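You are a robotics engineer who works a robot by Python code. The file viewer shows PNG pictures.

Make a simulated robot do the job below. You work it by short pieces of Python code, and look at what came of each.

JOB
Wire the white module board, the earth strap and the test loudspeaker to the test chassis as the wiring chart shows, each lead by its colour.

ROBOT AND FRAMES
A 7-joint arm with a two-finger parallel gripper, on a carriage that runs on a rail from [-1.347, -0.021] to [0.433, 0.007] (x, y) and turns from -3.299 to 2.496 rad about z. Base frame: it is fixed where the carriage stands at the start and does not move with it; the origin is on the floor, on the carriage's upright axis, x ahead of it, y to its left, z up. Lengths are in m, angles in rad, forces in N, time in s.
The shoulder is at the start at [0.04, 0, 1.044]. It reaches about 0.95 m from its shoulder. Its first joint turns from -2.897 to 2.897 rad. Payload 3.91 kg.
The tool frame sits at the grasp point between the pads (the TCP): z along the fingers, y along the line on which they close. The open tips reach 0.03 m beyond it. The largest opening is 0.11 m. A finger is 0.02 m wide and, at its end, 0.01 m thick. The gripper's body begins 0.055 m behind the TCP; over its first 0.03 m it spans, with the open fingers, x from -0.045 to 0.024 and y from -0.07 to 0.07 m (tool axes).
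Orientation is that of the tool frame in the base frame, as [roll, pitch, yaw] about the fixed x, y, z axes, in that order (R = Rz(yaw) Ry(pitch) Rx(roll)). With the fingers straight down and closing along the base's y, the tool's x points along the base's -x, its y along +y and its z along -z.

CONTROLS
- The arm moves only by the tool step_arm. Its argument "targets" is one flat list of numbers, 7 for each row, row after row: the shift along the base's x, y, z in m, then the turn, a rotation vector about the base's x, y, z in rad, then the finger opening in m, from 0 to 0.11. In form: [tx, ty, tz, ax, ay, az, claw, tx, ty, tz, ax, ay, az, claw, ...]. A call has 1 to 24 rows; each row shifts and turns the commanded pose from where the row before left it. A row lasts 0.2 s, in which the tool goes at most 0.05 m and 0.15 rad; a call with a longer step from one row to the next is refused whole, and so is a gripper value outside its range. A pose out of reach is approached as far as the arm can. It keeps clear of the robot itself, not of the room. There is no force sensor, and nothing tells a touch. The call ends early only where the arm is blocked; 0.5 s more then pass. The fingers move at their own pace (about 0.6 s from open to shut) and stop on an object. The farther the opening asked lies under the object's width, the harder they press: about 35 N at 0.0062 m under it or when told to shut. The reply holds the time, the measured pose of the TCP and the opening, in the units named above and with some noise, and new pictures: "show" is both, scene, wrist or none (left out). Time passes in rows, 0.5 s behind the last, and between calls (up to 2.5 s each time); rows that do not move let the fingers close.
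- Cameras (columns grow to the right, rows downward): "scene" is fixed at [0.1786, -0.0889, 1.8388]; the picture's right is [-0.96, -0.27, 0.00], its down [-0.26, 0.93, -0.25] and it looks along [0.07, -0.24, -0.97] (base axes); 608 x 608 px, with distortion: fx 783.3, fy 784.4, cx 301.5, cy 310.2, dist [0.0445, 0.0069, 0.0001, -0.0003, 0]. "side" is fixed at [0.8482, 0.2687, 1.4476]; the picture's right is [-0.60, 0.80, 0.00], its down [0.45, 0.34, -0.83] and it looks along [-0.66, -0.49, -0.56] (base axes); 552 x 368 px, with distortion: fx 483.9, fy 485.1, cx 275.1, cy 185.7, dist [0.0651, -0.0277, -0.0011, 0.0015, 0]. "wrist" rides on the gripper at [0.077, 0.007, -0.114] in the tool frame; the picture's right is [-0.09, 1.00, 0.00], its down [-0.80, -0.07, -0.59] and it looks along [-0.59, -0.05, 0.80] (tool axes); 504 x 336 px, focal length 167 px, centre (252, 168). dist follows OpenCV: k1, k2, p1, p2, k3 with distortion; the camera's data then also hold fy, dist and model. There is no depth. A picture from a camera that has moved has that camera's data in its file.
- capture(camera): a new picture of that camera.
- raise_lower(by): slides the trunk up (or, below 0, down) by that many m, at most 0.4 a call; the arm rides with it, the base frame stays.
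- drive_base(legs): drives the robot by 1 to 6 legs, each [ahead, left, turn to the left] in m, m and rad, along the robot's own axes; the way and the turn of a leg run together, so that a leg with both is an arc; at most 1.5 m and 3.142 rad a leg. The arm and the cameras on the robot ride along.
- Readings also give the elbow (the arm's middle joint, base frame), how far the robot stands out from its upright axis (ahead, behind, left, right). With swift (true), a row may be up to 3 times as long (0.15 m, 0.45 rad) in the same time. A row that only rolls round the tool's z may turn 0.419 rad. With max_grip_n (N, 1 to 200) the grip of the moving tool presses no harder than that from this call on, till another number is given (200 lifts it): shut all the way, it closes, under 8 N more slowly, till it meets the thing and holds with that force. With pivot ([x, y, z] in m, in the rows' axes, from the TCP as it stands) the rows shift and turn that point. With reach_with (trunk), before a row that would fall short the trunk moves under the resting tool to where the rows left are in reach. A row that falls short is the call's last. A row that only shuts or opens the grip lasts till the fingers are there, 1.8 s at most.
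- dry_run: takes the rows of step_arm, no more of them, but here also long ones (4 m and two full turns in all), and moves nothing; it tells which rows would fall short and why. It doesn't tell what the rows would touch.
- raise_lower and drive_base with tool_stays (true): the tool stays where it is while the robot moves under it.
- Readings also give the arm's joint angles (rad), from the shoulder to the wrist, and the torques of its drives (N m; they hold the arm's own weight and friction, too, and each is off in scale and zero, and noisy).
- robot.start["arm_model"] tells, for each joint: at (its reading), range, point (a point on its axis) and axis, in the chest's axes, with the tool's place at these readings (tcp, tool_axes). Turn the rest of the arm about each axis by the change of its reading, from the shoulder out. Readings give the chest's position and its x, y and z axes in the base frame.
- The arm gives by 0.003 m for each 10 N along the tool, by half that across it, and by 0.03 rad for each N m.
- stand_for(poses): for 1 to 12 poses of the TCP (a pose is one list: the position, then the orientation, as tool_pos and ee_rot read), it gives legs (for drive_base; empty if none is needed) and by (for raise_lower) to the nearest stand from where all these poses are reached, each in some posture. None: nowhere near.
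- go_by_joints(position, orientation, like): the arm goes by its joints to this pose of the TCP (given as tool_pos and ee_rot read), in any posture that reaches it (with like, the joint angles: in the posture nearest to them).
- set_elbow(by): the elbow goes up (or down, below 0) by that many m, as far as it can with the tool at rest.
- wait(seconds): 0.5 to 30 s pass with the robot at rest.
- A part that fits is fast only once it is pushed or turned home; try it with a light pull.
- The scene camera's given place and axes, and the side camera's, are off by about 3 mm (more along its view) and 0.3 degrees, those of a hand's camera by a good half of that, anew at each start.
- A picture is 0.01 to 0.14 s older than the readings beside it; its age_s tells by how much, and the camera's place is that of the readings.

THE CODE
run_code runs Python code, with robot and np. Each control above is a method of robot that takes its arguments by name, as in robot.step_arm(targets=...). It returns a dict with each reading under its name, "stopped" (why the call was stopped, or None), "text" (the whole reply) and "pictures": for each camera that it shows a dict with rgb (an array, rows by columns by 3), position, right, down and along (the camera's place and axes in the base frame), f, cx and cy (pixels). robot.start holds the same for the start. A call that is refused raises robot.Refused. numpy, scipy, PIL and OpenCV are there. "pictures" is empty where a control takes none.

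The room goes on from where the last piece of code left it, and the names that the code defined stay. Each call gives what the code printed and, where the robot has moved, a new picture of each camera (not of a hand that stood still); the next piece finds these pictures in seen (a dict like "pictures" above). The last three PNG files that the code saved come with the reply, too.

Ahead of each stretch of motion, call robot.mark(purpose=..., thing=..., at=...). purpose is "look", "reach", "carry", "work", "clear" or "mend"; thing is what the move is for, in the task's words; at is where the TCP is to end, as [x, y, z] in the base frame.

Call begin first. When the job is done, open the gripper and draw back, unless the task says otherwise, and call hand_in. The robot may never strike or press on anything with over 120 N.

Request:
begin()

```text
The code runs in /workdir/runs/start0.
time: 0.0
tool_pos: [0.4242, 0.1824, 1.1233]
ee_rot: [-3.14, 0.001, 3.141]
gripper_width: 0.1104
joint angles: [-0.372, 0.099, 0.077, 1.829, -0.009, 1.213, 0.45]
joint torques: [0.93, -12.28, 0.47, -8.8, 0.09, 0.2, 0.01]
elbow: [0.1119, 0.0333, 1.4167]
trunk travel left (down, up): [-0.489, 0.101]
robot x, y, heading: [0.0004, -0.0007, 0.004]
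stands out: [0.645, 1.559, 0.252, 0.209]
chest position: [0.0003, -0.0004, 1.0445]
chest axes: [[1.0, 0.0, 0.0], [0.0, 1.0, 0.0], [0.0, 0.0, 1.0]]
at 0 s; pictures: scene, wrist, side
```

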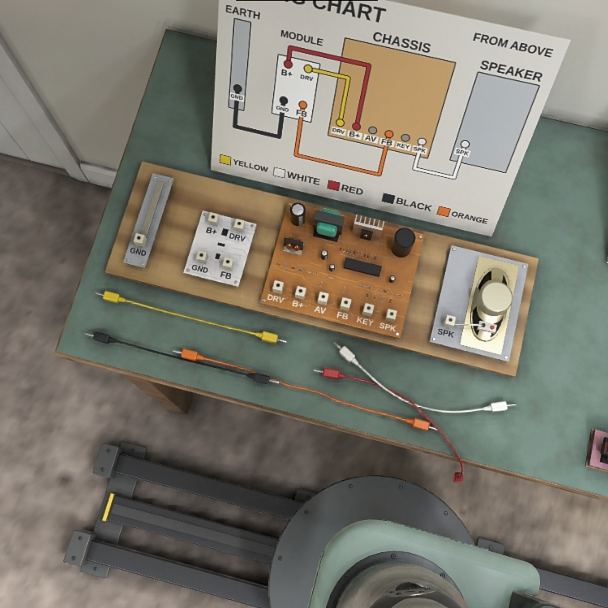

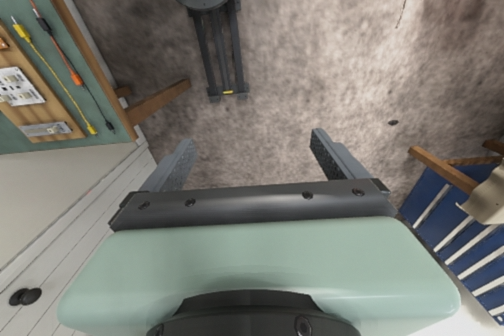

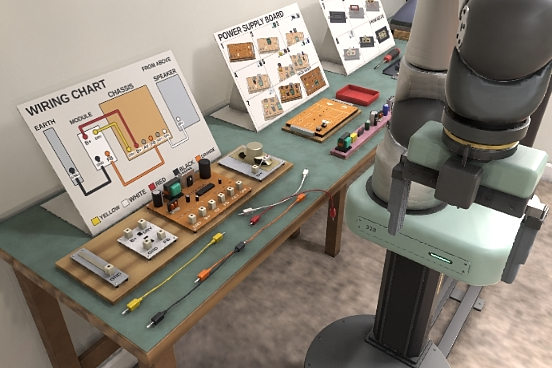

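```python
import numpy as np, cv2, json
from PIL import Image
print(robot.start.keys())
for k,v in robot.start.items():
    if k not in('pictures','text'): print(k, v)
P=robot.start['pictures']
for k,v in P.items():
    print(k,{a:(b if a!='rgb' else b.shape) for a,b in v.items()})
def crop(rgb,box,s,name):
    im=Image.fromarray(rgb).crop(box); im=im.resize((im.width*s,im.height*s),Image.BICUBIC); im.save(name)
crop(P['scene']['rgb'],(190,0,590,240),3,'a.png')
crop(P['scene']['rgb'],(70,160,330,420),4,'b.png')
crop(P['scene']['rgb'],(290,220,560,500),4,'c.png')
```

```text
dict_keys(['stopped', 'text', 'time', 'tool_pos', 'ee_rot', 'gripper_width', 'joint angles', 'joint torques', 'elbow', 'trunk travel left (down, up)', 'robot x, y, heading', 'stands out', 'chest position', 'chest axes', 'pictures', 'arm_model'])
stopped None
time 0.0
tool_pos [0.4242, 0.1824, 1.1233]
ee_rot [-3.14, 0.001, 3.141]
gripper_width 0.1104
joint angles [-0.372, 0.099, 0.077, 1.829, -0.009, 1.213, 0.45]
joint torques [0.93, -12.28, 0.47, -8.8, 0.09, 0.2, 0.01]
elbow [0.1119, 0.0333, 1.4167]
trunk travel left (down, up) [-0.489, 0.101]
robot x, y, heading [0.0004, -0.0007, 0.004]
stands out [0.645, 1.559, 0.252, 0.209]
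chest position [0.0003, -0.0004, 1.0445]
chest axes [[1.0, 0.0, 0.0], [0.0, 1.0, 0.0], [0.0, 0.0, 1.0]]
arm_model {'at': [-0.37228, 0.09913, 0.0761, 1.82945, -0.00803, 1.21318, 0.45082], 'range': [[-2.86234, 2.86234], [-1.46608, 2.05949], [-2.56563, 2.56563], [0.03491, 2.56563], [-2.86234, 2.86234], [-2.00713, 2.00713], [-3.00197, 3.00197]], 'point': [[0.04, 0.0, -0.16], [0.04, 0.0, 0.0], [0.0505, 0.0041, 0.1134], [0.109, 0.03, 0.3744], [0.2181, 0.0825, 0.3695], [0.4245, 0.1824, 0.2838], [0.4245, 0.1824, 0.2138]], 'axis': [[0.0, 0.0, -1.0], [-0.3638, 0.9315, 0.0], [0.0923, 0.036, 0.9951], [-0.4331, 0.9013, 0.0075], [0.8432, 0.4081, -0.35], [-0.4357, 0.9001, 0.0], [0.0, 0.0, -1.0]], 'slides': [False, False, False, False, False, False, False], 'tcp': [0.4245, 0.1824, 0.0788], 'tool_axes': [[-1.0, 0.0001, 0.0], [0.0001, 1.0, 0.0], [0.0, 0.0, -1.0]]}
scene {'position': array([ 0.1786, -0.0889,  1.8388]), 'right': array([-0.964 , -0.2659,  0.    ]), 'down': array([-0.2577,  0.9341, -0.247 ]), 'along': array([ 0.0657, -0.2382, -0.969 ]), 'f': 783.3, 'cx': 301.5, 'cy': 310.2, 'fy': 784.4, 'dist': array([ 0.0445,  0.0069,  0.0001, -0.0003,  0.    ]), 'model': 'radial', 'age_s': 0.082, 'rgb': (608, 608, 3)}
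wrist {'position': array([0.3485, 0.1883, 1.2376]), 'right': array([8.90e-02, 9.96e-01, 2.00e-04]), 'down': array([ 0.8007, -0.0716,  0.5948]), 'along': array([ 0.5925, -0.0528, -0.8039]), 'f': 166.9, 'cx': 252.0, 'cy': 168.0, 'age_s': 0.099, 'rgb': (336, 504, 3)}
side {'position': array([0.8482, 0.2687, 1.4476]), 'right': array([-0.5975,  0.8019,  0.    ]), 'down': array([ 0.4507,  0.3358, -0.8271]), 'along': array([-0.6633, -0.4942, -0.5621]), 'f': 483.9, 'cx': 275.1, 'cy': 185.7, 'fy': 485.1, 'dist': array([ 0.0651, -0.0277, -0.0011,  0.0015,  0.    ]), 'model': 'radial', 'age_s': 0.094, 'rgb': (368, 552, 3)}
at 0 s; pictures: a.png, b.png, c.png
```

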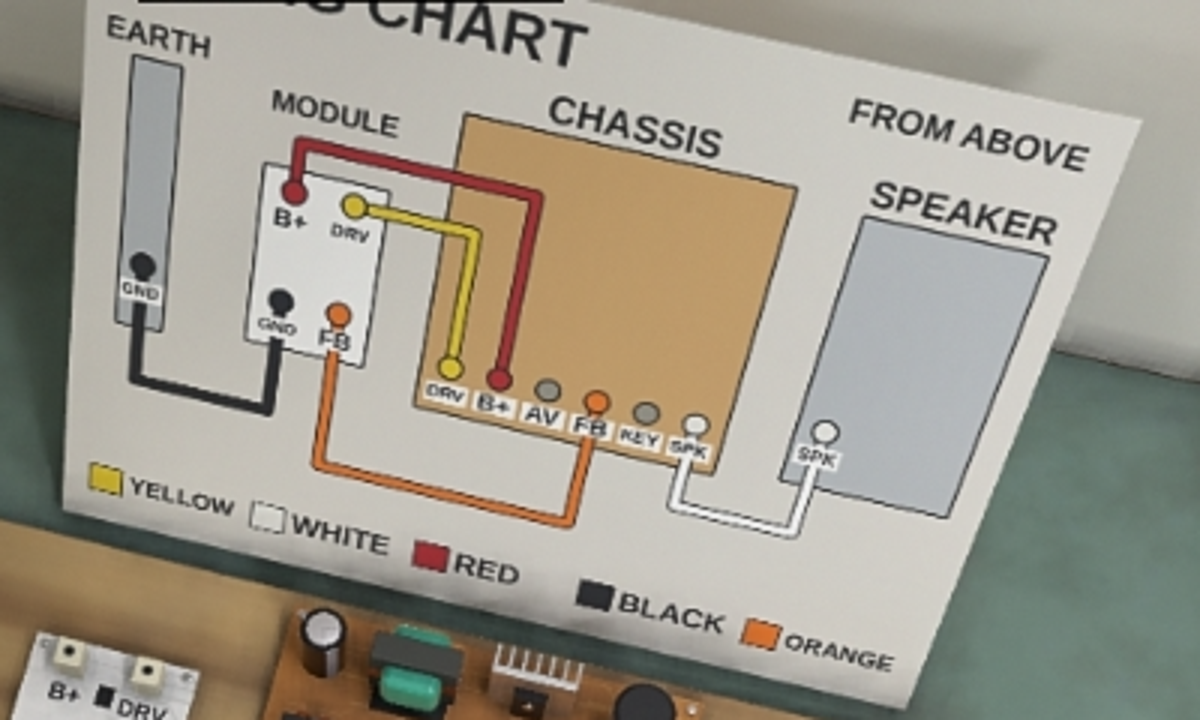

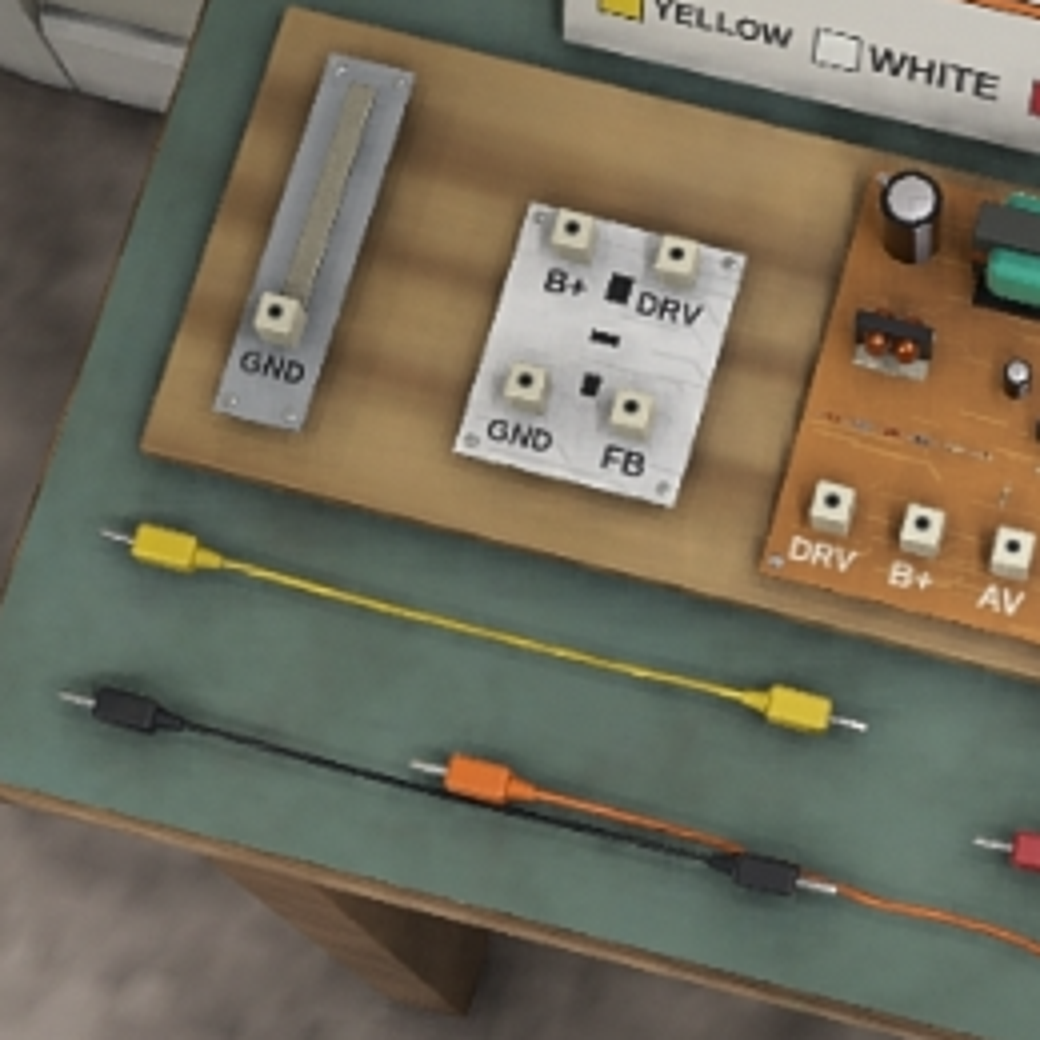

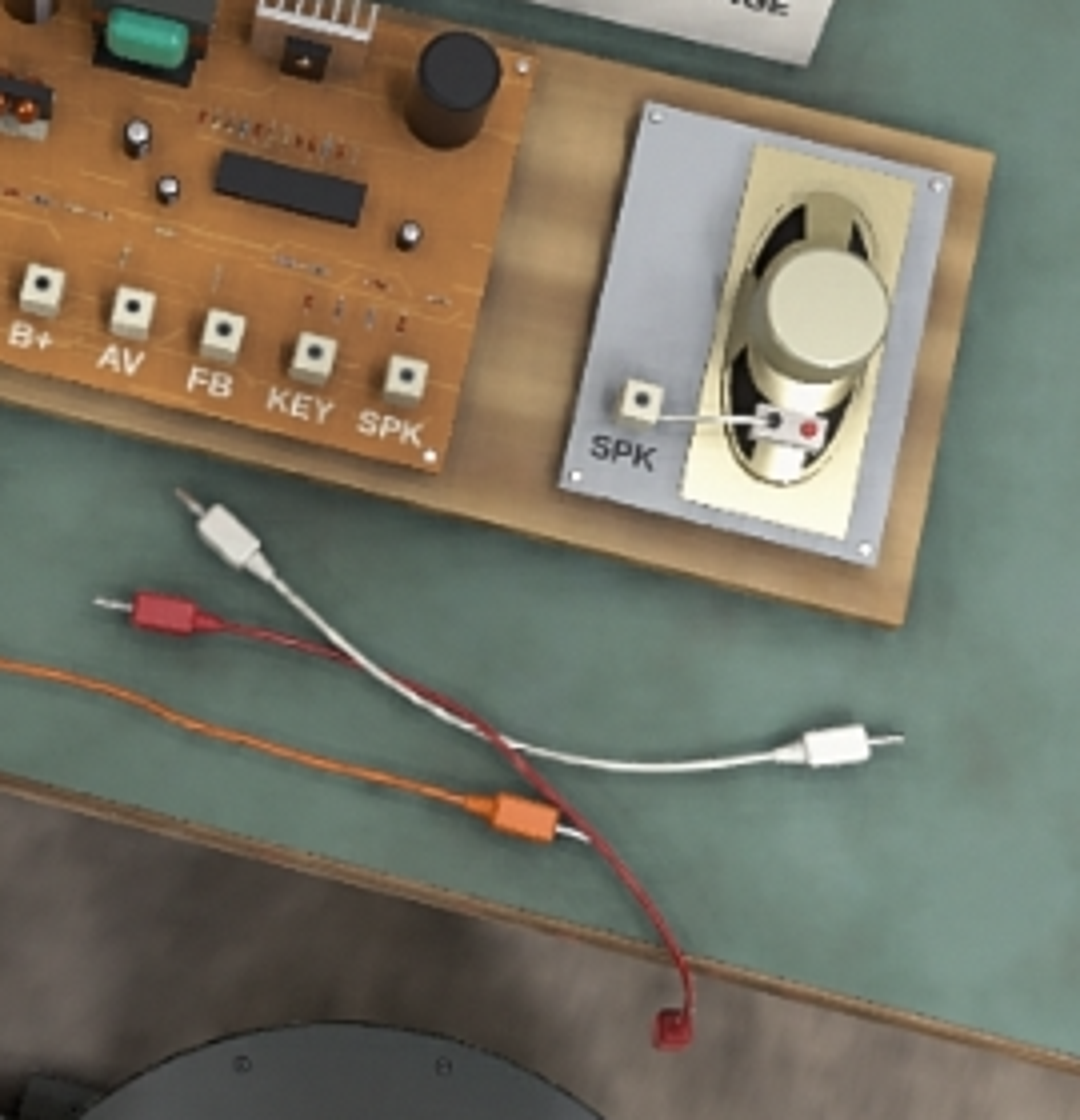

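```python
def avg(cam,n=8):
    acc=None
    for i in range(n):
        r=robot.capture(camera=cam); p=r['pictures'][cam]
        acc=p['rgb'].astype(float) if acc is None else acc+p['rgb']
    q=dict(p); q['rgb']=np.clip(acc/n+0.5,0,255).astype(np.uint8); q['flt']=acc/n
    return q
S0=avg('scene',12); D0=avg('side',12); W0=avg('wrist',6)
print(robot.capture(camera='scene')['text'])
def crop(rgb,box,s,name,grid=None):
    im=Image.fromarray(rgb).crop(box); im=im.resize((im.width*s,im.height*s),Image.LANCZOS)
    if grid:
        from PIL import ImageDraw
        d=ImageDraw.Draw(im)
        for x in range((box[0]//grid+1)*grid,box[2],grid):
            X=(x-box[0]+0.5)*s; d.line([(X,0),(X,8)],fill=(255,0,0)); d.text((X+2,8),str(x),fill=(255,0,0))
        for y in range((box[1]//grid+1)*grid,box[3],grid):
            Y=(y-box[1]+0.5)*s; d.line([(0,Y),(8,Y)],fill=(255,0,0)); d.text((10,Y-5),str(y),fill=(255,0,0))
    im.save(name)
crop(D0['rgb'],(50,190,250,340),6,'a.png',10)
crop(D0['rgb'],(170,130,350,260),7,'b.png',10)
crop(W0['rgb'],(0,0,170,170),6,'c.png',10)
```

```text
taken
at 0 s; pictures: a.png, b.png, c.png
```

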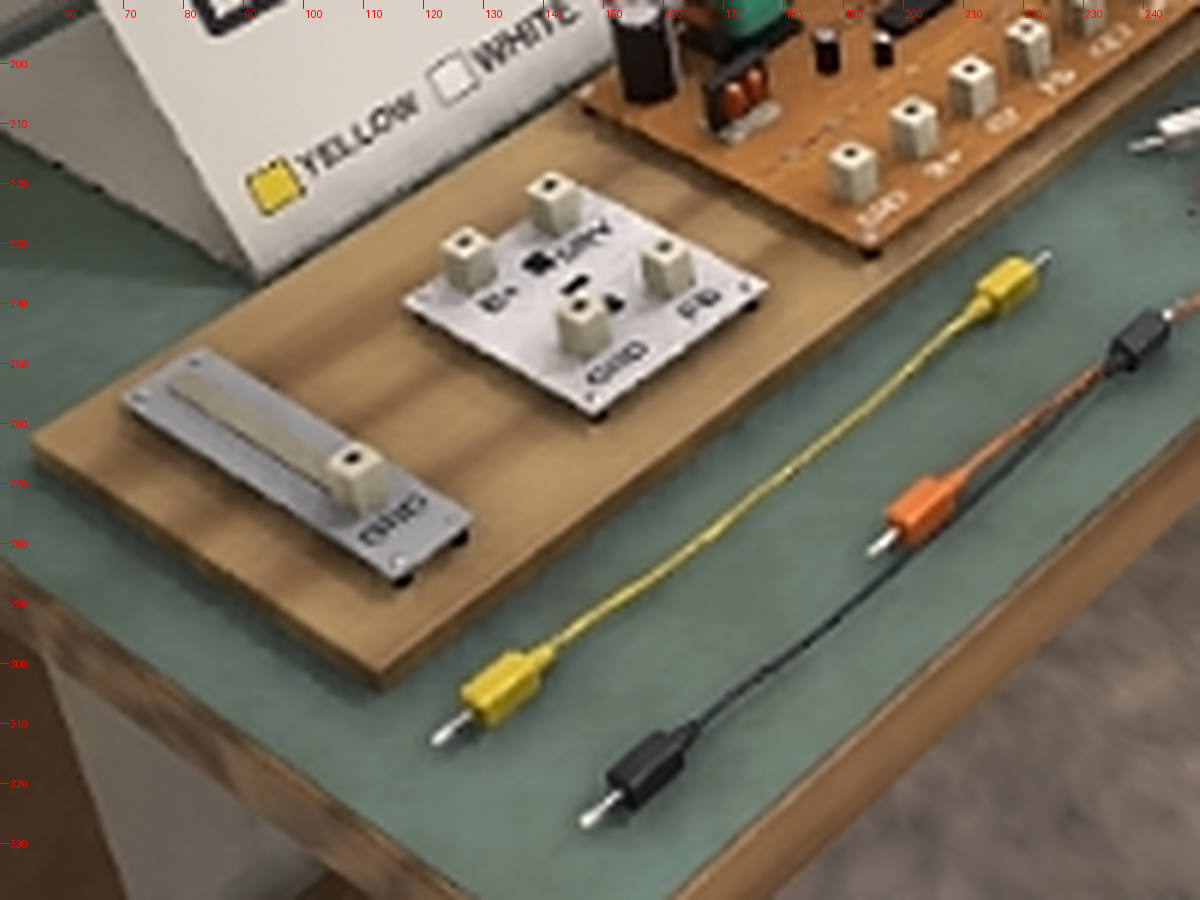

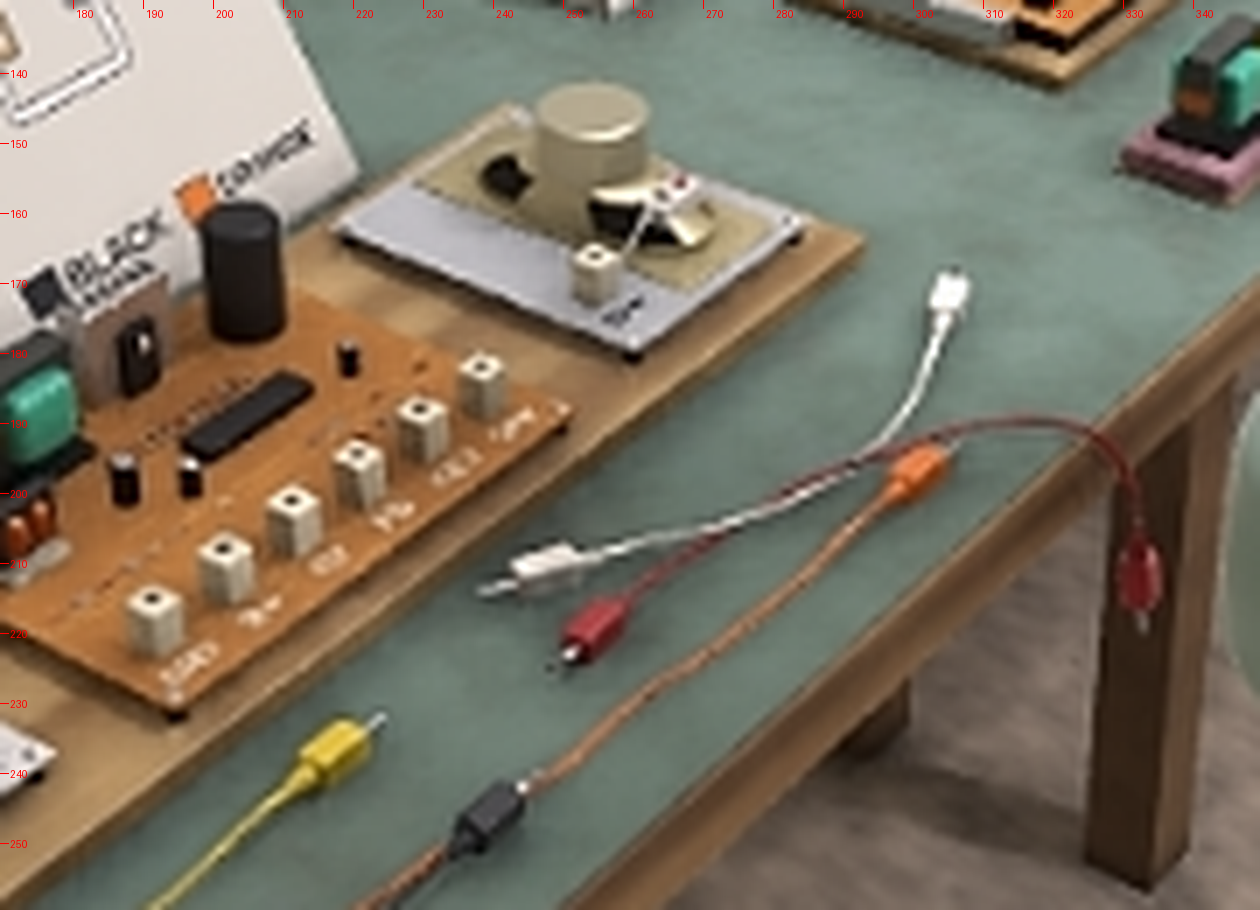

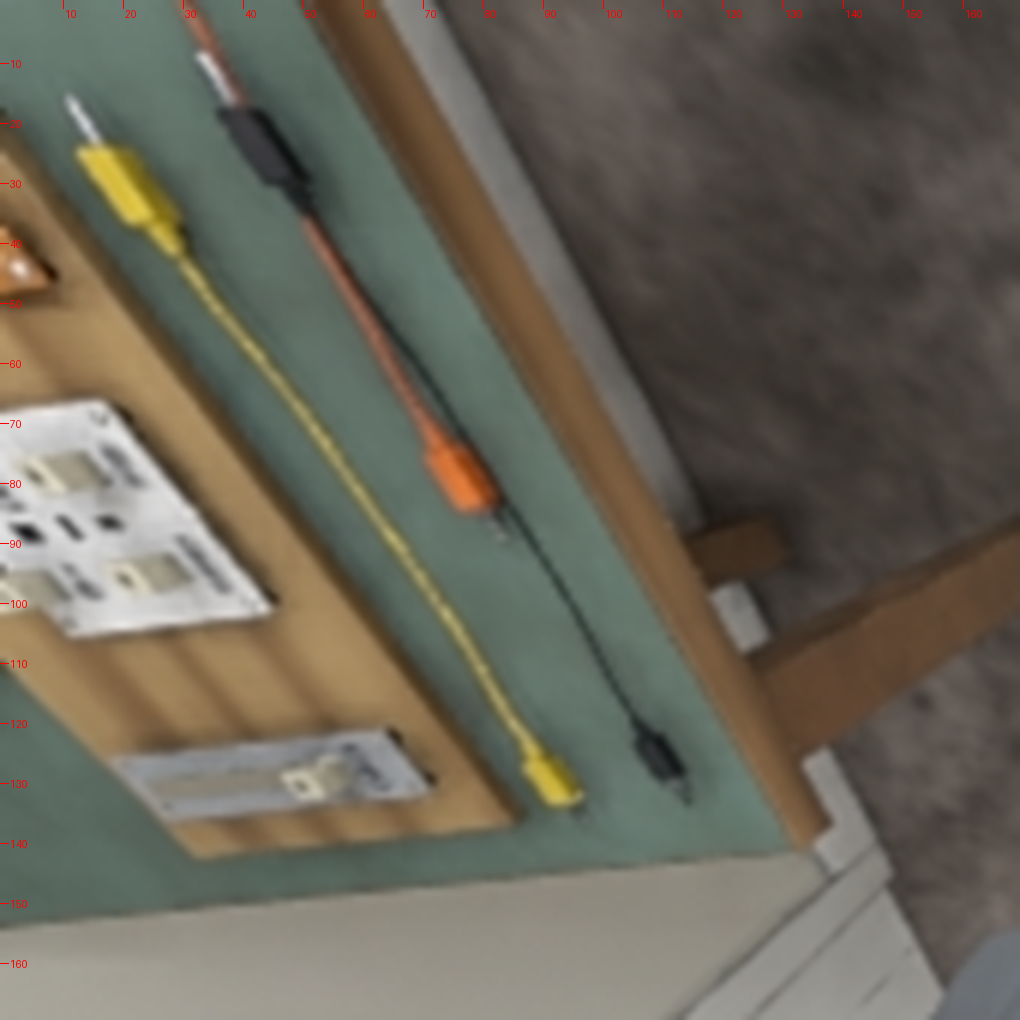

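```python
from scipy.spatial.transform import Rotation as Rot
from scipy.optimize import least_squares
def Kd(c):
    K=np.array([[c['f'],0,c['cx']],[0,c.get('fy',c['f']),c['cy']],[0,0,1.]]); d=np.array(c.get('dist',np.zeros(5)),float); return K,d
def Rc(c):
    M=np.array([c['right'],c['down'],c['along']],float); U,_,Vt=np.linalg.svd(M); return U@Vt
def ray(c,uv):
    K,d=Kd(c); n=cv2.undistortPoints(np.array([[uv]],float),K,d)[0,0]
    v=Rc(c).T@np.array([n[0],n[1],1.]); return np.array(c['position'],float),v/np.linalg.norm(v)
def proj(c,X):
    K,d=Kd(c); X=np.atleast_2d(X); Y=(X-np.array(c['position']))@Rc(c).T
    uv,_=cv2.projectPoints(Y.astype(float),np.zeros(3),np.zeros(3),K,d); return uv[:,0,:].squeeze()
def tri(obs):
    A=np.zeros((3,3));b=np.zeros(3);rs=[ray(c,uv) for c,uv in obs]
    for o,v in rs:
        M=np.eye(3)-np.outer(v,v);A+=M;b+=M@o
    X=np.linalg.solve(A,b)
    return X,[np.linalg.norm(np.cross(X-o,v)) for o,v in rs]
def onz(c,uv,z):
    o,v=ray(c,uv); return o+v*(z-o[2])/v[2]
def darkc(c,uv,r=2):
    g=c.get('flt',c['rgb'].astype(float)).mean(2); u,v=int(round(uv[0])),int(round(uv[1]))
    w=g[v-1:v+2,u-1:u+2]; j,i=np.unravel_index(w.argmin(),w.shape); u+=i-1; v+=j-1
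    w=g[v-r:v+r+1,u-r:u+r+1]; t=w.min()+0.6*(np.percentile(w,80)-w.min()); m=np.clip(t-w,0,None)
    yy,xx=np.mgrid[-r:r+1,-r:r+1]; m=m*(xx**2+yy**2<=r*r+1)
    return np.array([u+(m*xx).sum()/m.sum(),v+(m*yy).sum()/m.sum()])
sc={'E_GND':(138.3,237.7),'M_B+':(212.6,217),'M_DRV':(238.8,223.2),'M_GND':(201,254.8),'M_FB':(227.4,261.3),'C_DRV':(277.8,284.7),'C_B+':(300.2,290.6),'C_AV':(322.8,296.3),'C_FB':(345.4,302),'C_KEY':(368.3,307.8),'C_SPK':(391.5,313.5),'S_SPK':(450,319.4)}
sd={'E_GND':(108.2,265.8),'M_B+':(126.9,229.8),'M_DRV':(141.2,220.3),'M_GND':(146.2,240.5),'M_FB':(160.2,230.8),'C_DRV':(191.3,215),'C_B+':(201.6,207.8),'C_AV':(211.2,201),'C_FB':(220.7,194.3),'C_KEY':(229.6,188),'C_SPK':(238.2,182),'S_SPK':(254.6,166)}
SK={};sc2={};sd2={}
for k in sc:
    a=darkc(S0,sc[k]);b=darkc(D0,sd[k],2);sc2[k]=a;sd2[k]=b
    X,e=tri([(S0,a),(D0,b)]);SK[k]=X
    print(k,a.round(2),b.round(2),X.round(4),np.round(e,4))
crop(S0['rgb'],(75,275,215,375),9,'a.png',5)
crop(S0['rgb'],(230,320,370,400),9,'b.png',5)
crop(S0['rgb'],(390,385,530,495),9,'c.png',5)
```

```text
E_GND [138.25 237.3 ] [108.33 265.9 ] [ 0.4954 -0.3834  0.8084] [0.0013 0.0013]
M_B+ [212.65 216.42] [126.75 229.88] [ 0.4055 -0.4411  0.8075] [0.0017 0.0017]
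M_DRV [238.77 222.94] [141.07 220.11] [ 0.3674 -0.4413  0.8088] [0.0018 0.0018]
M_GND [200.95 254.59] [145.85 239.81] [ 0.4045 -0.3829  0.8097] [0.0021 0.0021]
M_FB [227.24 261.14] [160.22 230.77] [ 0.3668 -0.3836  0.8078] [0.0016 0.0016]
C_DRV [277.65 284.77] [191.13 214.74] [ 0.2907 -0.3698  0.8085] [0.0021 0.0021]
C_B+ [300.05 290.3 ] [201.15 207.96] [ 0.2591 -0.3707  0.8073] [0.0021 0.0021]
C_AV [322.83 296.11] [210.84 201.11] [ 0.2271 -0.3714  0.8069] [0.0023 0.0023]
C_FB [345.52 301.94] [221.25 192.49] [ 0.1947 -0.3694  0.8133] [0.0017 0.0017]
C_KEY [368.19 307.58] [228.85 188.08] [ 0.1637 -0.3726  0.8068] [0.0028 0.0028]
C_SPK [391.17 313.33] [237.61 182.54] [ 0.1314 -0.3736  0.8047] [0.0027 0.0027]
S_SPK [449.99 319.33] [255.29 164.92] [ 0.0528 -0.3837  0.8115] [0.0015 0.0015]
at 0 s; pictures: a.png, b.png, c.png
```

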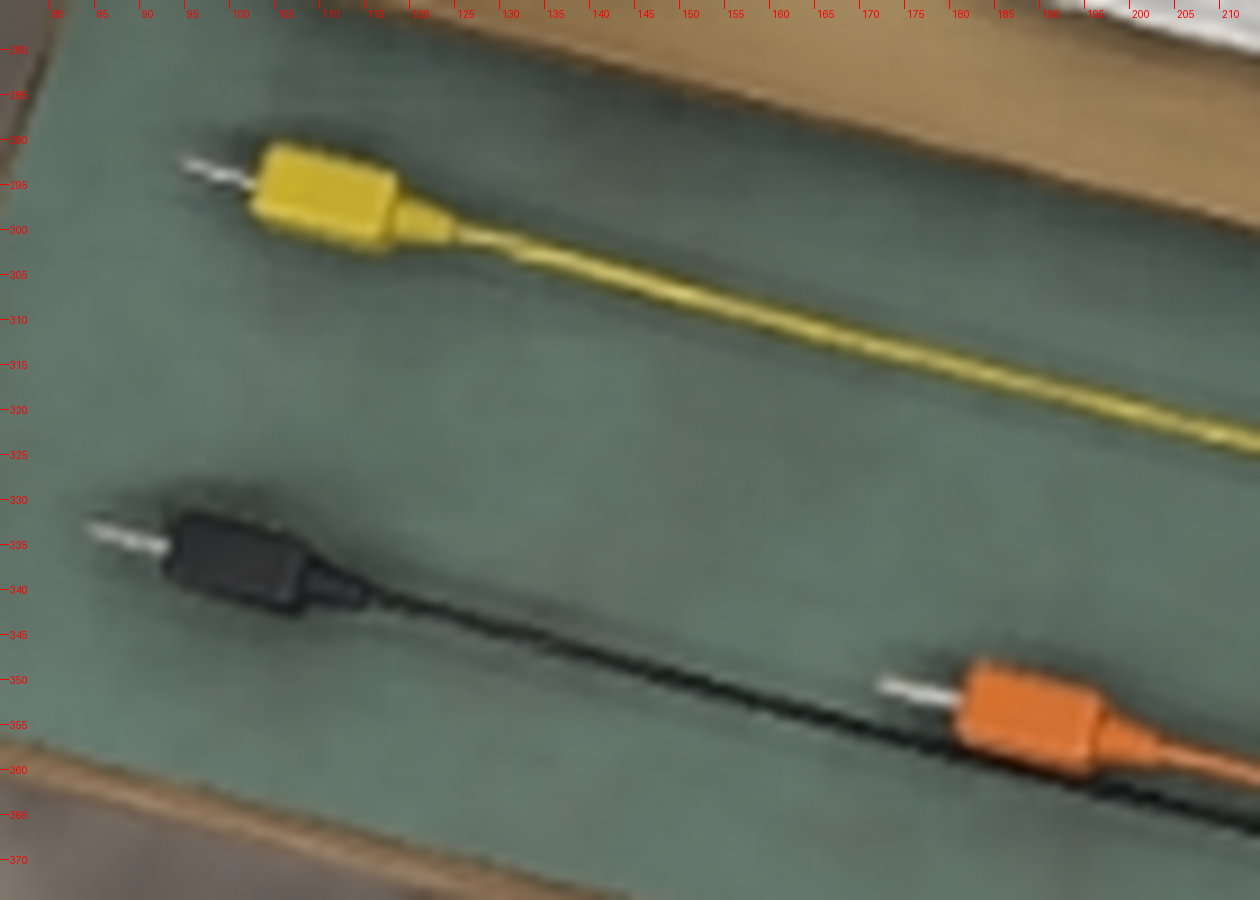

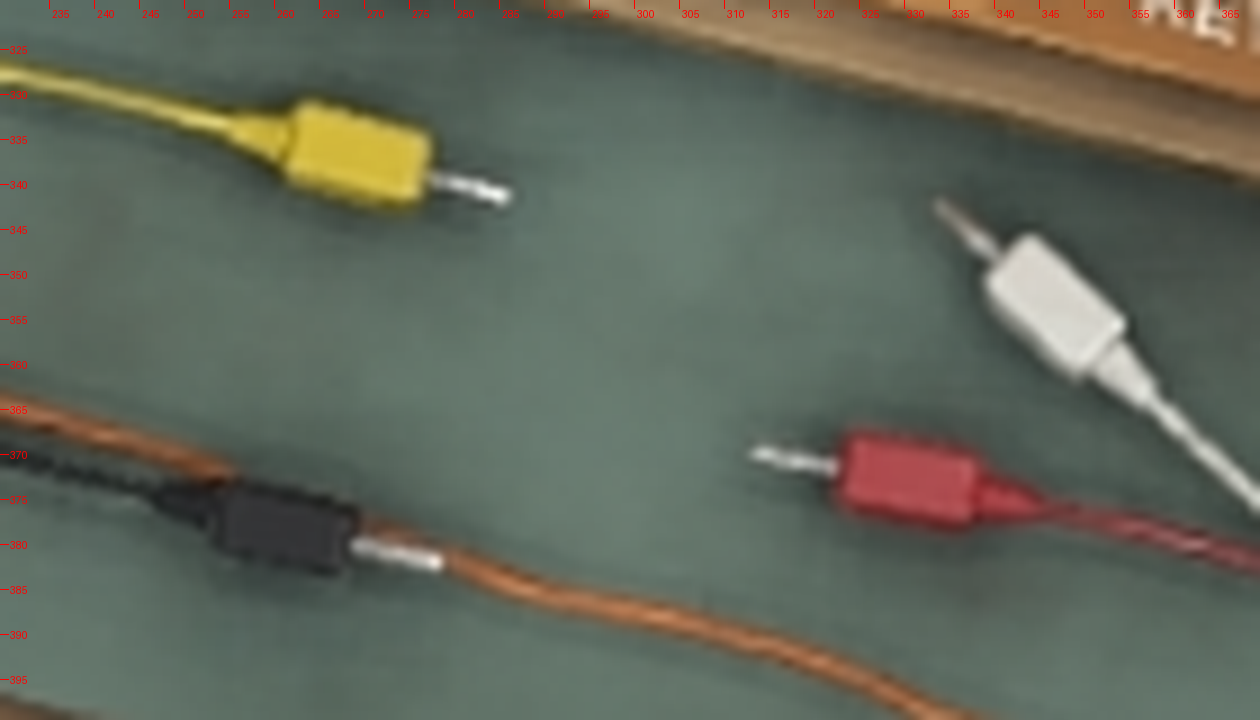

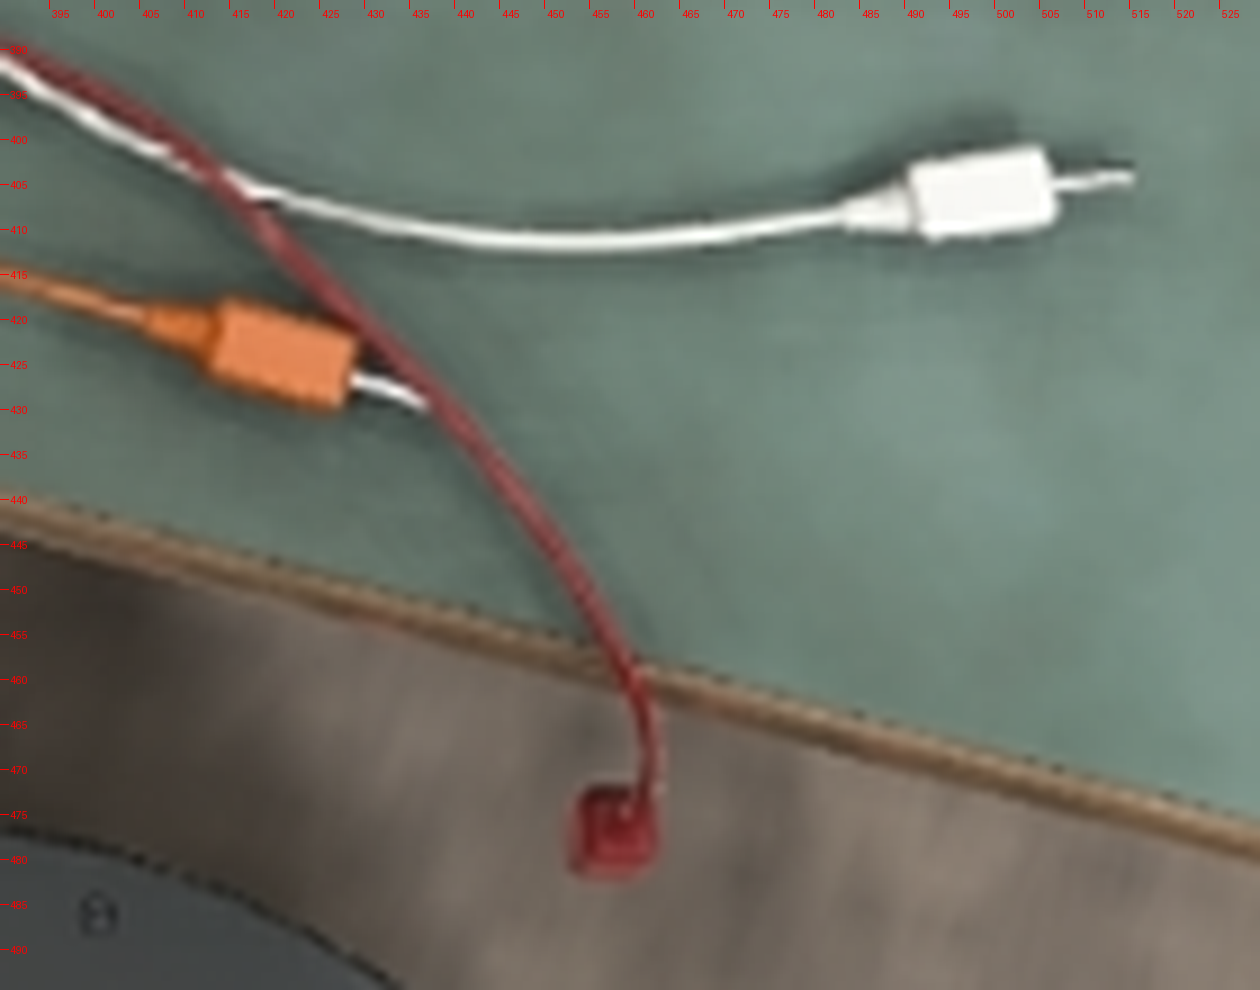

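```python
pts={'Y1tip':((95,292.3),(121.6,313)),'Y2tip':((286,341.3),(224.2,231.8)),'K1tip':((84.6,333.2),(146.6,326.7)),'O1tip':((172.3,350.3),(194.3,281.5)),
'W1tip':((333.6,342),(238,213.8)),'R1tip':((313,369.7),(249.5,224.7)),
'Y1body':((110.3,296.3),(132.8,304)),'Y2body':((269.4,336.6),(217.3,237)),'K1body':((100.5,337),(157,317.6)),'K2body':((261.2,378.3),(239.7,246.2)),
'O1body':((188.6,354.2),(202.8,274.3)),'O2body':((420.8,423.8),(301,196.7)),'W1body':((346.7,353.5),(247.6,210)),'W2body':((498.6,406),(305.3,171.3)),'R1body':((330.3,372.8),(254.3,219.3)),'R2body':((457.5,477),(332.3,211.5)),
'wood_front_left':((105.7,272.2),(113,301.5)),'wood_back_left':((142.5,162),(55,262.3)),'wood_front_right':((515,375),(293,163)),'chart_bl':((211,170),(93,236)),'chart_br':((492,236),(220.5,154.5)),'chart_tr':((570.5,40),(170,50)),
'bench_corner':((57,351),(146,354)),'spk_top':((496,296),(254,145.5)),'cap':((404.5,237.5),(204,161))}
for k,(a,b) in pts.items():
    X,e=tri([(S0,a),(D0,b)]);print(k,X.round(4),np.round(e,4))
print(tri([(S0,(95,292.3)),(W0,(97,135))]),tri([(S0,(286,341.3)),(W0,(11.2,15.5))]),tri([(S0,sc2['E_GND']),(W0,(49.7,130.2))]))
```

```text
Y1tip [ 0.5382 -0.2994  0.7757] [0.0016 0.0016]
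Y2tip [ 0.261  -0.3039  0.774 ] [0.0022 0.0022]
K1tip [ 0.5325 -0.2399  0.7763] [0.0017 0.0017]
O1tip [ 0.4082 -0.249   0.7772] [0.0017 0.0017]
W1tip [ 0.1967 -0.3197  0.7763] [0.0018 0.0018]
R1tip [ 0.2134 -0.2735  0.7778] [0.0008 0.0008]
Y1body [ 0.5145 -0.2985  0.7781] [0.001 0.001]
Y2body [ 0.2845 -0.3033  0.7757] [0.0016 0.0016]
K1body [ 0.5092 -0.2403  0.7772] [0.0014 0.0014]
K2body [ 0.2794 -0.2444  0.777 ] [0.0021 0.0021]
O1body [ 0.3848 -0.2495  0.7772] [0.0015 0.0015]
O2body [ 0.0547 -0.2427  0.7756] [0.0022 0.0022]
W1body [ 0.1753 -0.3085  0.7791] [0.0021 0.0021]
W2body [-0.0402 -0.2937  0.7794] [0.0024 0.0024]
R1body [ 0.1902 -0.2771  0.7763] [0.0021 0.0021]
R2body [-0.0195 -0.1945  0.708 ] [0.003 0.003]
wood_front_left [ 0.5321 -0.3303  0.7794] [0.0015 0.0015]
wood_back_left [ 0.5348 -0.5038  0.7803] [0.0018 0.0018]
wood_front_right [-0.0526 -0.3407  0.7809] [0.0025 0.0025]
chart_bl [ 0.4368 -0.5218  0.7719] [0.0017 0.0017]
chart_br [ 0.0181 -0.5324  0.7722] [0.0031 0.0031]
chart_tr [ 0.0206 -0.6825  1.0301] [0.0022 0.0022]
bench_corner [ 0.5647 -0.2073  0.7639] [0.0013 0.0013]
spk_top [ 0.0035 -0.4263  0.8299] [0.002 0.002]
cap [ 0.1402 -0.4728  0.8328] [0.0018 0.0018]
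(array([ 0.53164145, -0.29839463,  0.7736444 ]), [np.float64(0.005798044785661946), np.float64(0.00579804478566195)]) (array([ 0.25812298, -0.30123653,  0.77510779]), [np.float64(0.0015612556650781472), np.float64(0.0015612556650782144)]) (array([ 0.49095101, -0.38229586,  0.80791036]), [np.float64(0.0034700942609976406), np.float64(0.0034700942609978773)])
at 0 s; pictures: none, as the robot has not moved
```

```python
crop(D0['rgb'],(340,60,552,320),5,'a.png',10)
crop(W0['rgb'],(40,100,470,336),3,'b.png',20)
AM=robot.start['arm_model']
q_at=np.array(AM['at']);PT=np.array(AM['point']);AX=np.array(AM['axis']);AX/=np.linalg.norm(AX,axis=1)[:,None]
QR=np.array(AM['range']);T0=np.array(AM['tcp']);R0=np.array(AM['tool_axes']).T
def fk(q,chest=(0,0,1.0445),hd=0.0,full=False):
    R=Rot.from_rotvec([0,0,hd]).as_matrix();t=np.array(chest,float);ps=[];axs=[]
    for i in range(7):
        ps.append(R@PT[i]+t);axs.append(R@AX[i])
        Ri=Rot.from_rotvec(AX[i]*(q[i]-q_at[i])).as_matrix()
        t=t+R@(PT[i]-Ri@PT[i]);R=R@Ri
    p=R@T0+t
    if full: return p,R@R0,np.array(ps),np.array(axs)
    return p,R@R0
print(fk(q_at)); print(fk(np.zeros(7),full=True))
tp=np.array(robot.start['tool_pos']);Rt=Rot.from_euler('xyz',robot.start['ee_rot']).as_matrix()
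for nm,a,b in [('tipL',(191,139),(392,232)),('tipR',(312,130),(503,284))]:
    X,e=tri([(W0,a),(D0,b)]);print(nm,(Rt.T@(X-tp)).round(4),e)
for X in [(0.01,-0.055,0.03),(0.01,0.055,0.03),(-0.01,-0.055,0.03),(-0.01,0.055,0.03),(0.01,0.065,0.03),(0.024,0.07,-0.055),(0.024,-0.07,-0.055),(-0.045,0.07,-0.055),(-0.045,-0.07,-0.055),(0.077,0.007,-0.114),(0,0,-0.135),(0,0,-0.205)]:
    Y=tp+Rt@np.array(X);print(X,proj(W0,Y).round(1),proj(D0,Y).round(1))
```

```text
(array([0.4245, 0.1824, 1.1233]), array([[-1.e+00,  1.e-04,  0.e+00],
       [ 1.e-04,  1.e+00,  0.e+00],
       [ 0.e+00,  0.e+00, -1.e+00]]))
(array([4.01645472e-02, 2.84284435e-05, 1.98943410e+00]), array([[ 9.99999996e-01, -3.39080555e-05,  1.31083554e-04],
       [ 3.38979118e-05,  1.00000000e+00,  7.73843680e-05],
       [-1.31086178e-04, -7.73799242e-05,  9.99999988e-01]]), array([[ 4.00000000e-02,  0.00000000e+00,  8.84500000e-01],
       [ 4.00000000e-02,  0.00000000e+00,  1.04450000e+00],
       [ 3.99938107e-02, -7.50329763e-07,  1.15845885e+00],
       [ 7.78711186e-02, -3.28083600e-05,  1.42450277e+00],
       [ 4.00941006e-02,  2.11181404e-06,  1.53963733e+00],
       [ 4.01376751e-02,  1.25646481e-05,  1.78443410e+00],
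       [ 4.01468510e-02,  1.79815539e-05,  1.85443410e+00]]), array([[ 0.00000000e+00,  0.00000000e+00, -1.00000000e+00],
       [-5.58657218e-05,  9.99999998e-01,  0.00000000e+00],
       [ 1.02971904e-04, -4.47324134e-05,  9.99999994e-01],
       [ 6.05234018e-05,  9.99999998e-01, -2.03534009e-05],
       [ 7.99079481e-05,  2.59585494e-05,  9.99999996e-01],
       [ 5.84113851e-05,  9.99999995e-01, -7.73920253e-05],
       [ 1.31083554e-04,  7.73843680e-05,  9.99999988e-01]]))
tipL [ 0.0054 -0.0634  0.0367] [np.float64(0.0019121393621033549), np.float64(0.0019121393621032486)]
tipR [0.0028 0.0587 0.0406] [np.float64(0.0002832006579416584), np.float64(0.0002832006579416267)]
(0.01, -0.055, 0.03) [194.1 137.6] [402.7 229.4]
(0.01, 0.055, 0.03) [311.9 127.8] [504.2 270.9]
(-0.01, -0.055, 0.03) [199.8 155.4] [395.1 238.5]
(-0.01, 0.055, 0.03) [309.4 146.9] [498.4 282.2]
(0.01, 0.065, 0.03) [323.  126.8] [514.7 275.2]
(0.024, 0.07, -0.055) [404.5 171.2] [550.4 202.3]
(0.024, -0.07, -0.055) [108.  191.4] [407.1 156.2]
(-0.045, 0.07, -0.055) [359.5 249.7] [531.1 241.4]
(-0.045, -0.07, -0.055) [164.  258.7] [377.5 184.9]
(0.077, 0.007, -0.114) [-84.7 577.4] [512.4 106.6]
(0, 0, -0.135) [258.3 597.9] [485.5 113. ]
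(0, 0, -0.205) [ 244.9 -519. ] [508.3  31.9]
at 0 s; pictures: a.png, b.png
```

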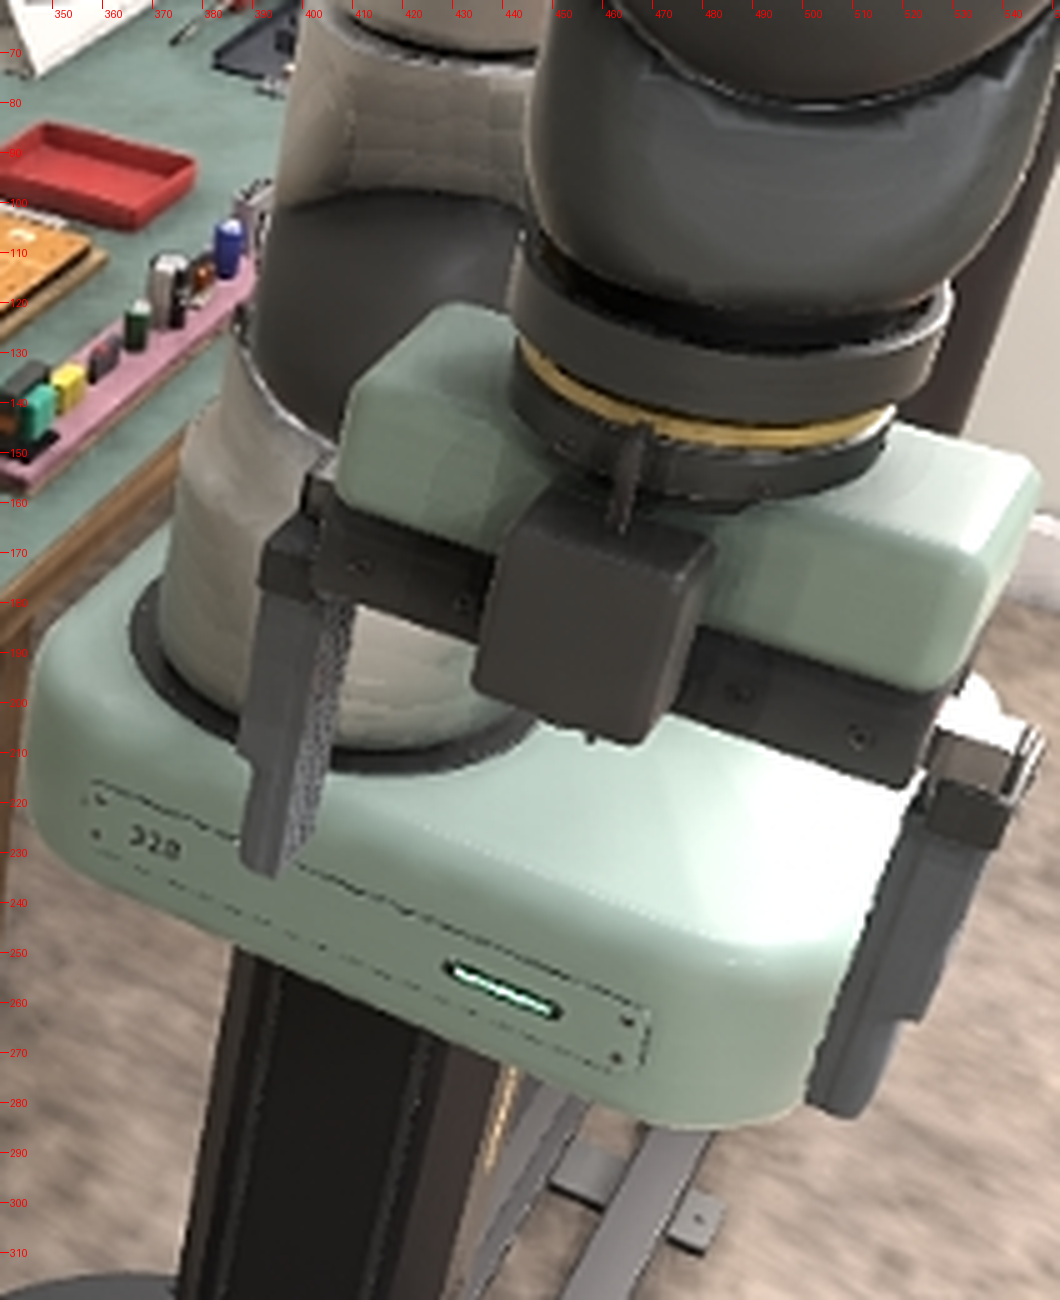

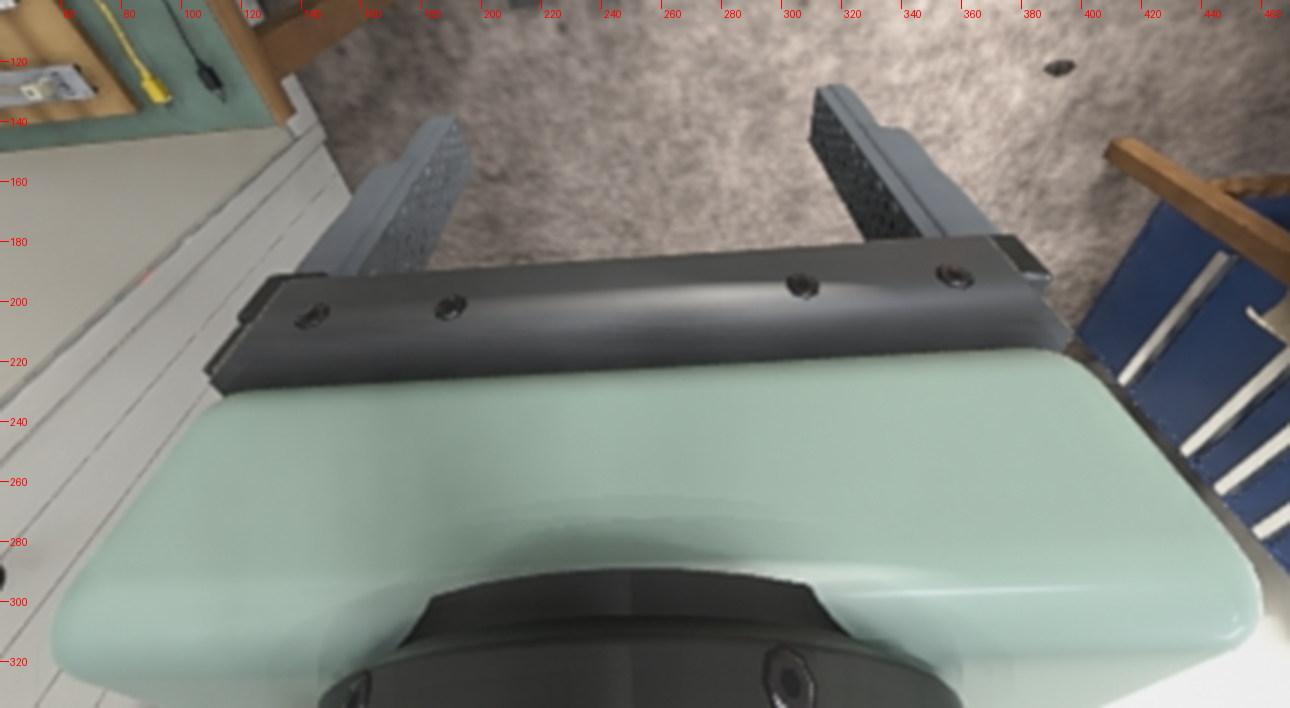

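```python
from PIL import ImageDraw
def overlay(c,box,s,name,segs=[],pts=[],grid=None,gamma=1.0):
    rgb=c['rgb'] if gamma==1 else (255*(c['rgb']/255.)**gamma).astype(np.uint8)
    crop(rgb,box,s,name,grid); im=Image.open(name); d=ImageDraw.Draw(im)
    f=lambda uv:((uv[0]-box[0]+0.5)*s,(uv[1]-box[1]+0.5)*s)
    for a,b,*col in segs:
        d.line([f(proj(c,a)),f(proj(c,b))],fill=col[0] if col else (255,0,255))
    for p in pts:
        x,y=f(proj(c,p)); d.line([(x-5,y),(x+5,y)],fill=(0,255,255)); d.line([(x,y-5),(x,y+5)],fill=(0,255,255))
    im.save(name)
def boxsegs(o,R,lo,hi,col=(255,0,255)):
    import itertools
    C=[np.array([[lo,hi][b[0]][0],[lo,hi][b[1]][1],[lo,hi][b[2]][2]]) for b in itertools.product([0,1],repeat=3)]
    S=[]
    for i in range(8):
        for j in range(i+1,8):
            if bin(i^j).count('1')==1: S.append((o+R@C[i],o+R@C[j],col))
    return S
sg=boxsegs(tp,Rt,(-0.01,0.0552,-0.04),(0.01,0.0652,0.03))+boxsegs(tp,Rt,(-0.01,-0.0652,-0.04),(0.01,-0.0552,0.03))
overlay(W0,(295,118,375,190),12,'a.png',sg,grid=5,gamma=0.7)
overlay(W0,(135,125,215,197),12,'b.png',sg,grid=5,gamma=0.7)
overlay(D0,(370,150,552,300),6,'c.png',sg,grid=10,gamma=0.7)
def ik(p,R,q0,chest,hd=0.0,w=0.02):
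    q=np.array(q0,float)
    for it in range(200):
        pp,RR,ps,ax=fk(q,chest,hd,True)
        e=np.r_[p-pp,0.3*Rot.from_matrix(R@RR.T).as_rotvec()]
        if np.linalg.norm(e)<1e-5:break
        J=np.vstack([np.cross(ax,pp-ps).T,0.3*ax.T])
        dq=J.T@np.linalg.solve(J@J.T+w*w*np.eye(6),e)
        dq*=min(1,0.2/np.abs(dq).max())
        q=np.clip(q+dq,QR[:,0],QR[:,1])
    return q,np.linalg.norm(e)
def Rpick(az,th):
    p=np.array([np.cos(az),np.sin(az),0]);Z=np.array([0,0,1.])
    z=np.sin(th)*p-np.cos(th)*Z;x=np.cos(th)*p+np.sin(th)*Z
    return np.c_[x,np.cross(z,x),z]
def Rins(az,th): return Rpick(az,th-np.pi/2)
print(Rins(np.pi/2,np.radians(35)).round(3), Rpick(np.pi,0).round(3))
```

```text
[[ 0.     1.    -0.   ]
 [ 0.574 -0.    -0.819]
 [-0.819  0.    -0.574]] [[-1.  0. -0.]
 [ 0.  1.  0.]
 [ 0.  0. -1.]]
at 0 s; pictures: a.png, b.png, c.png
```

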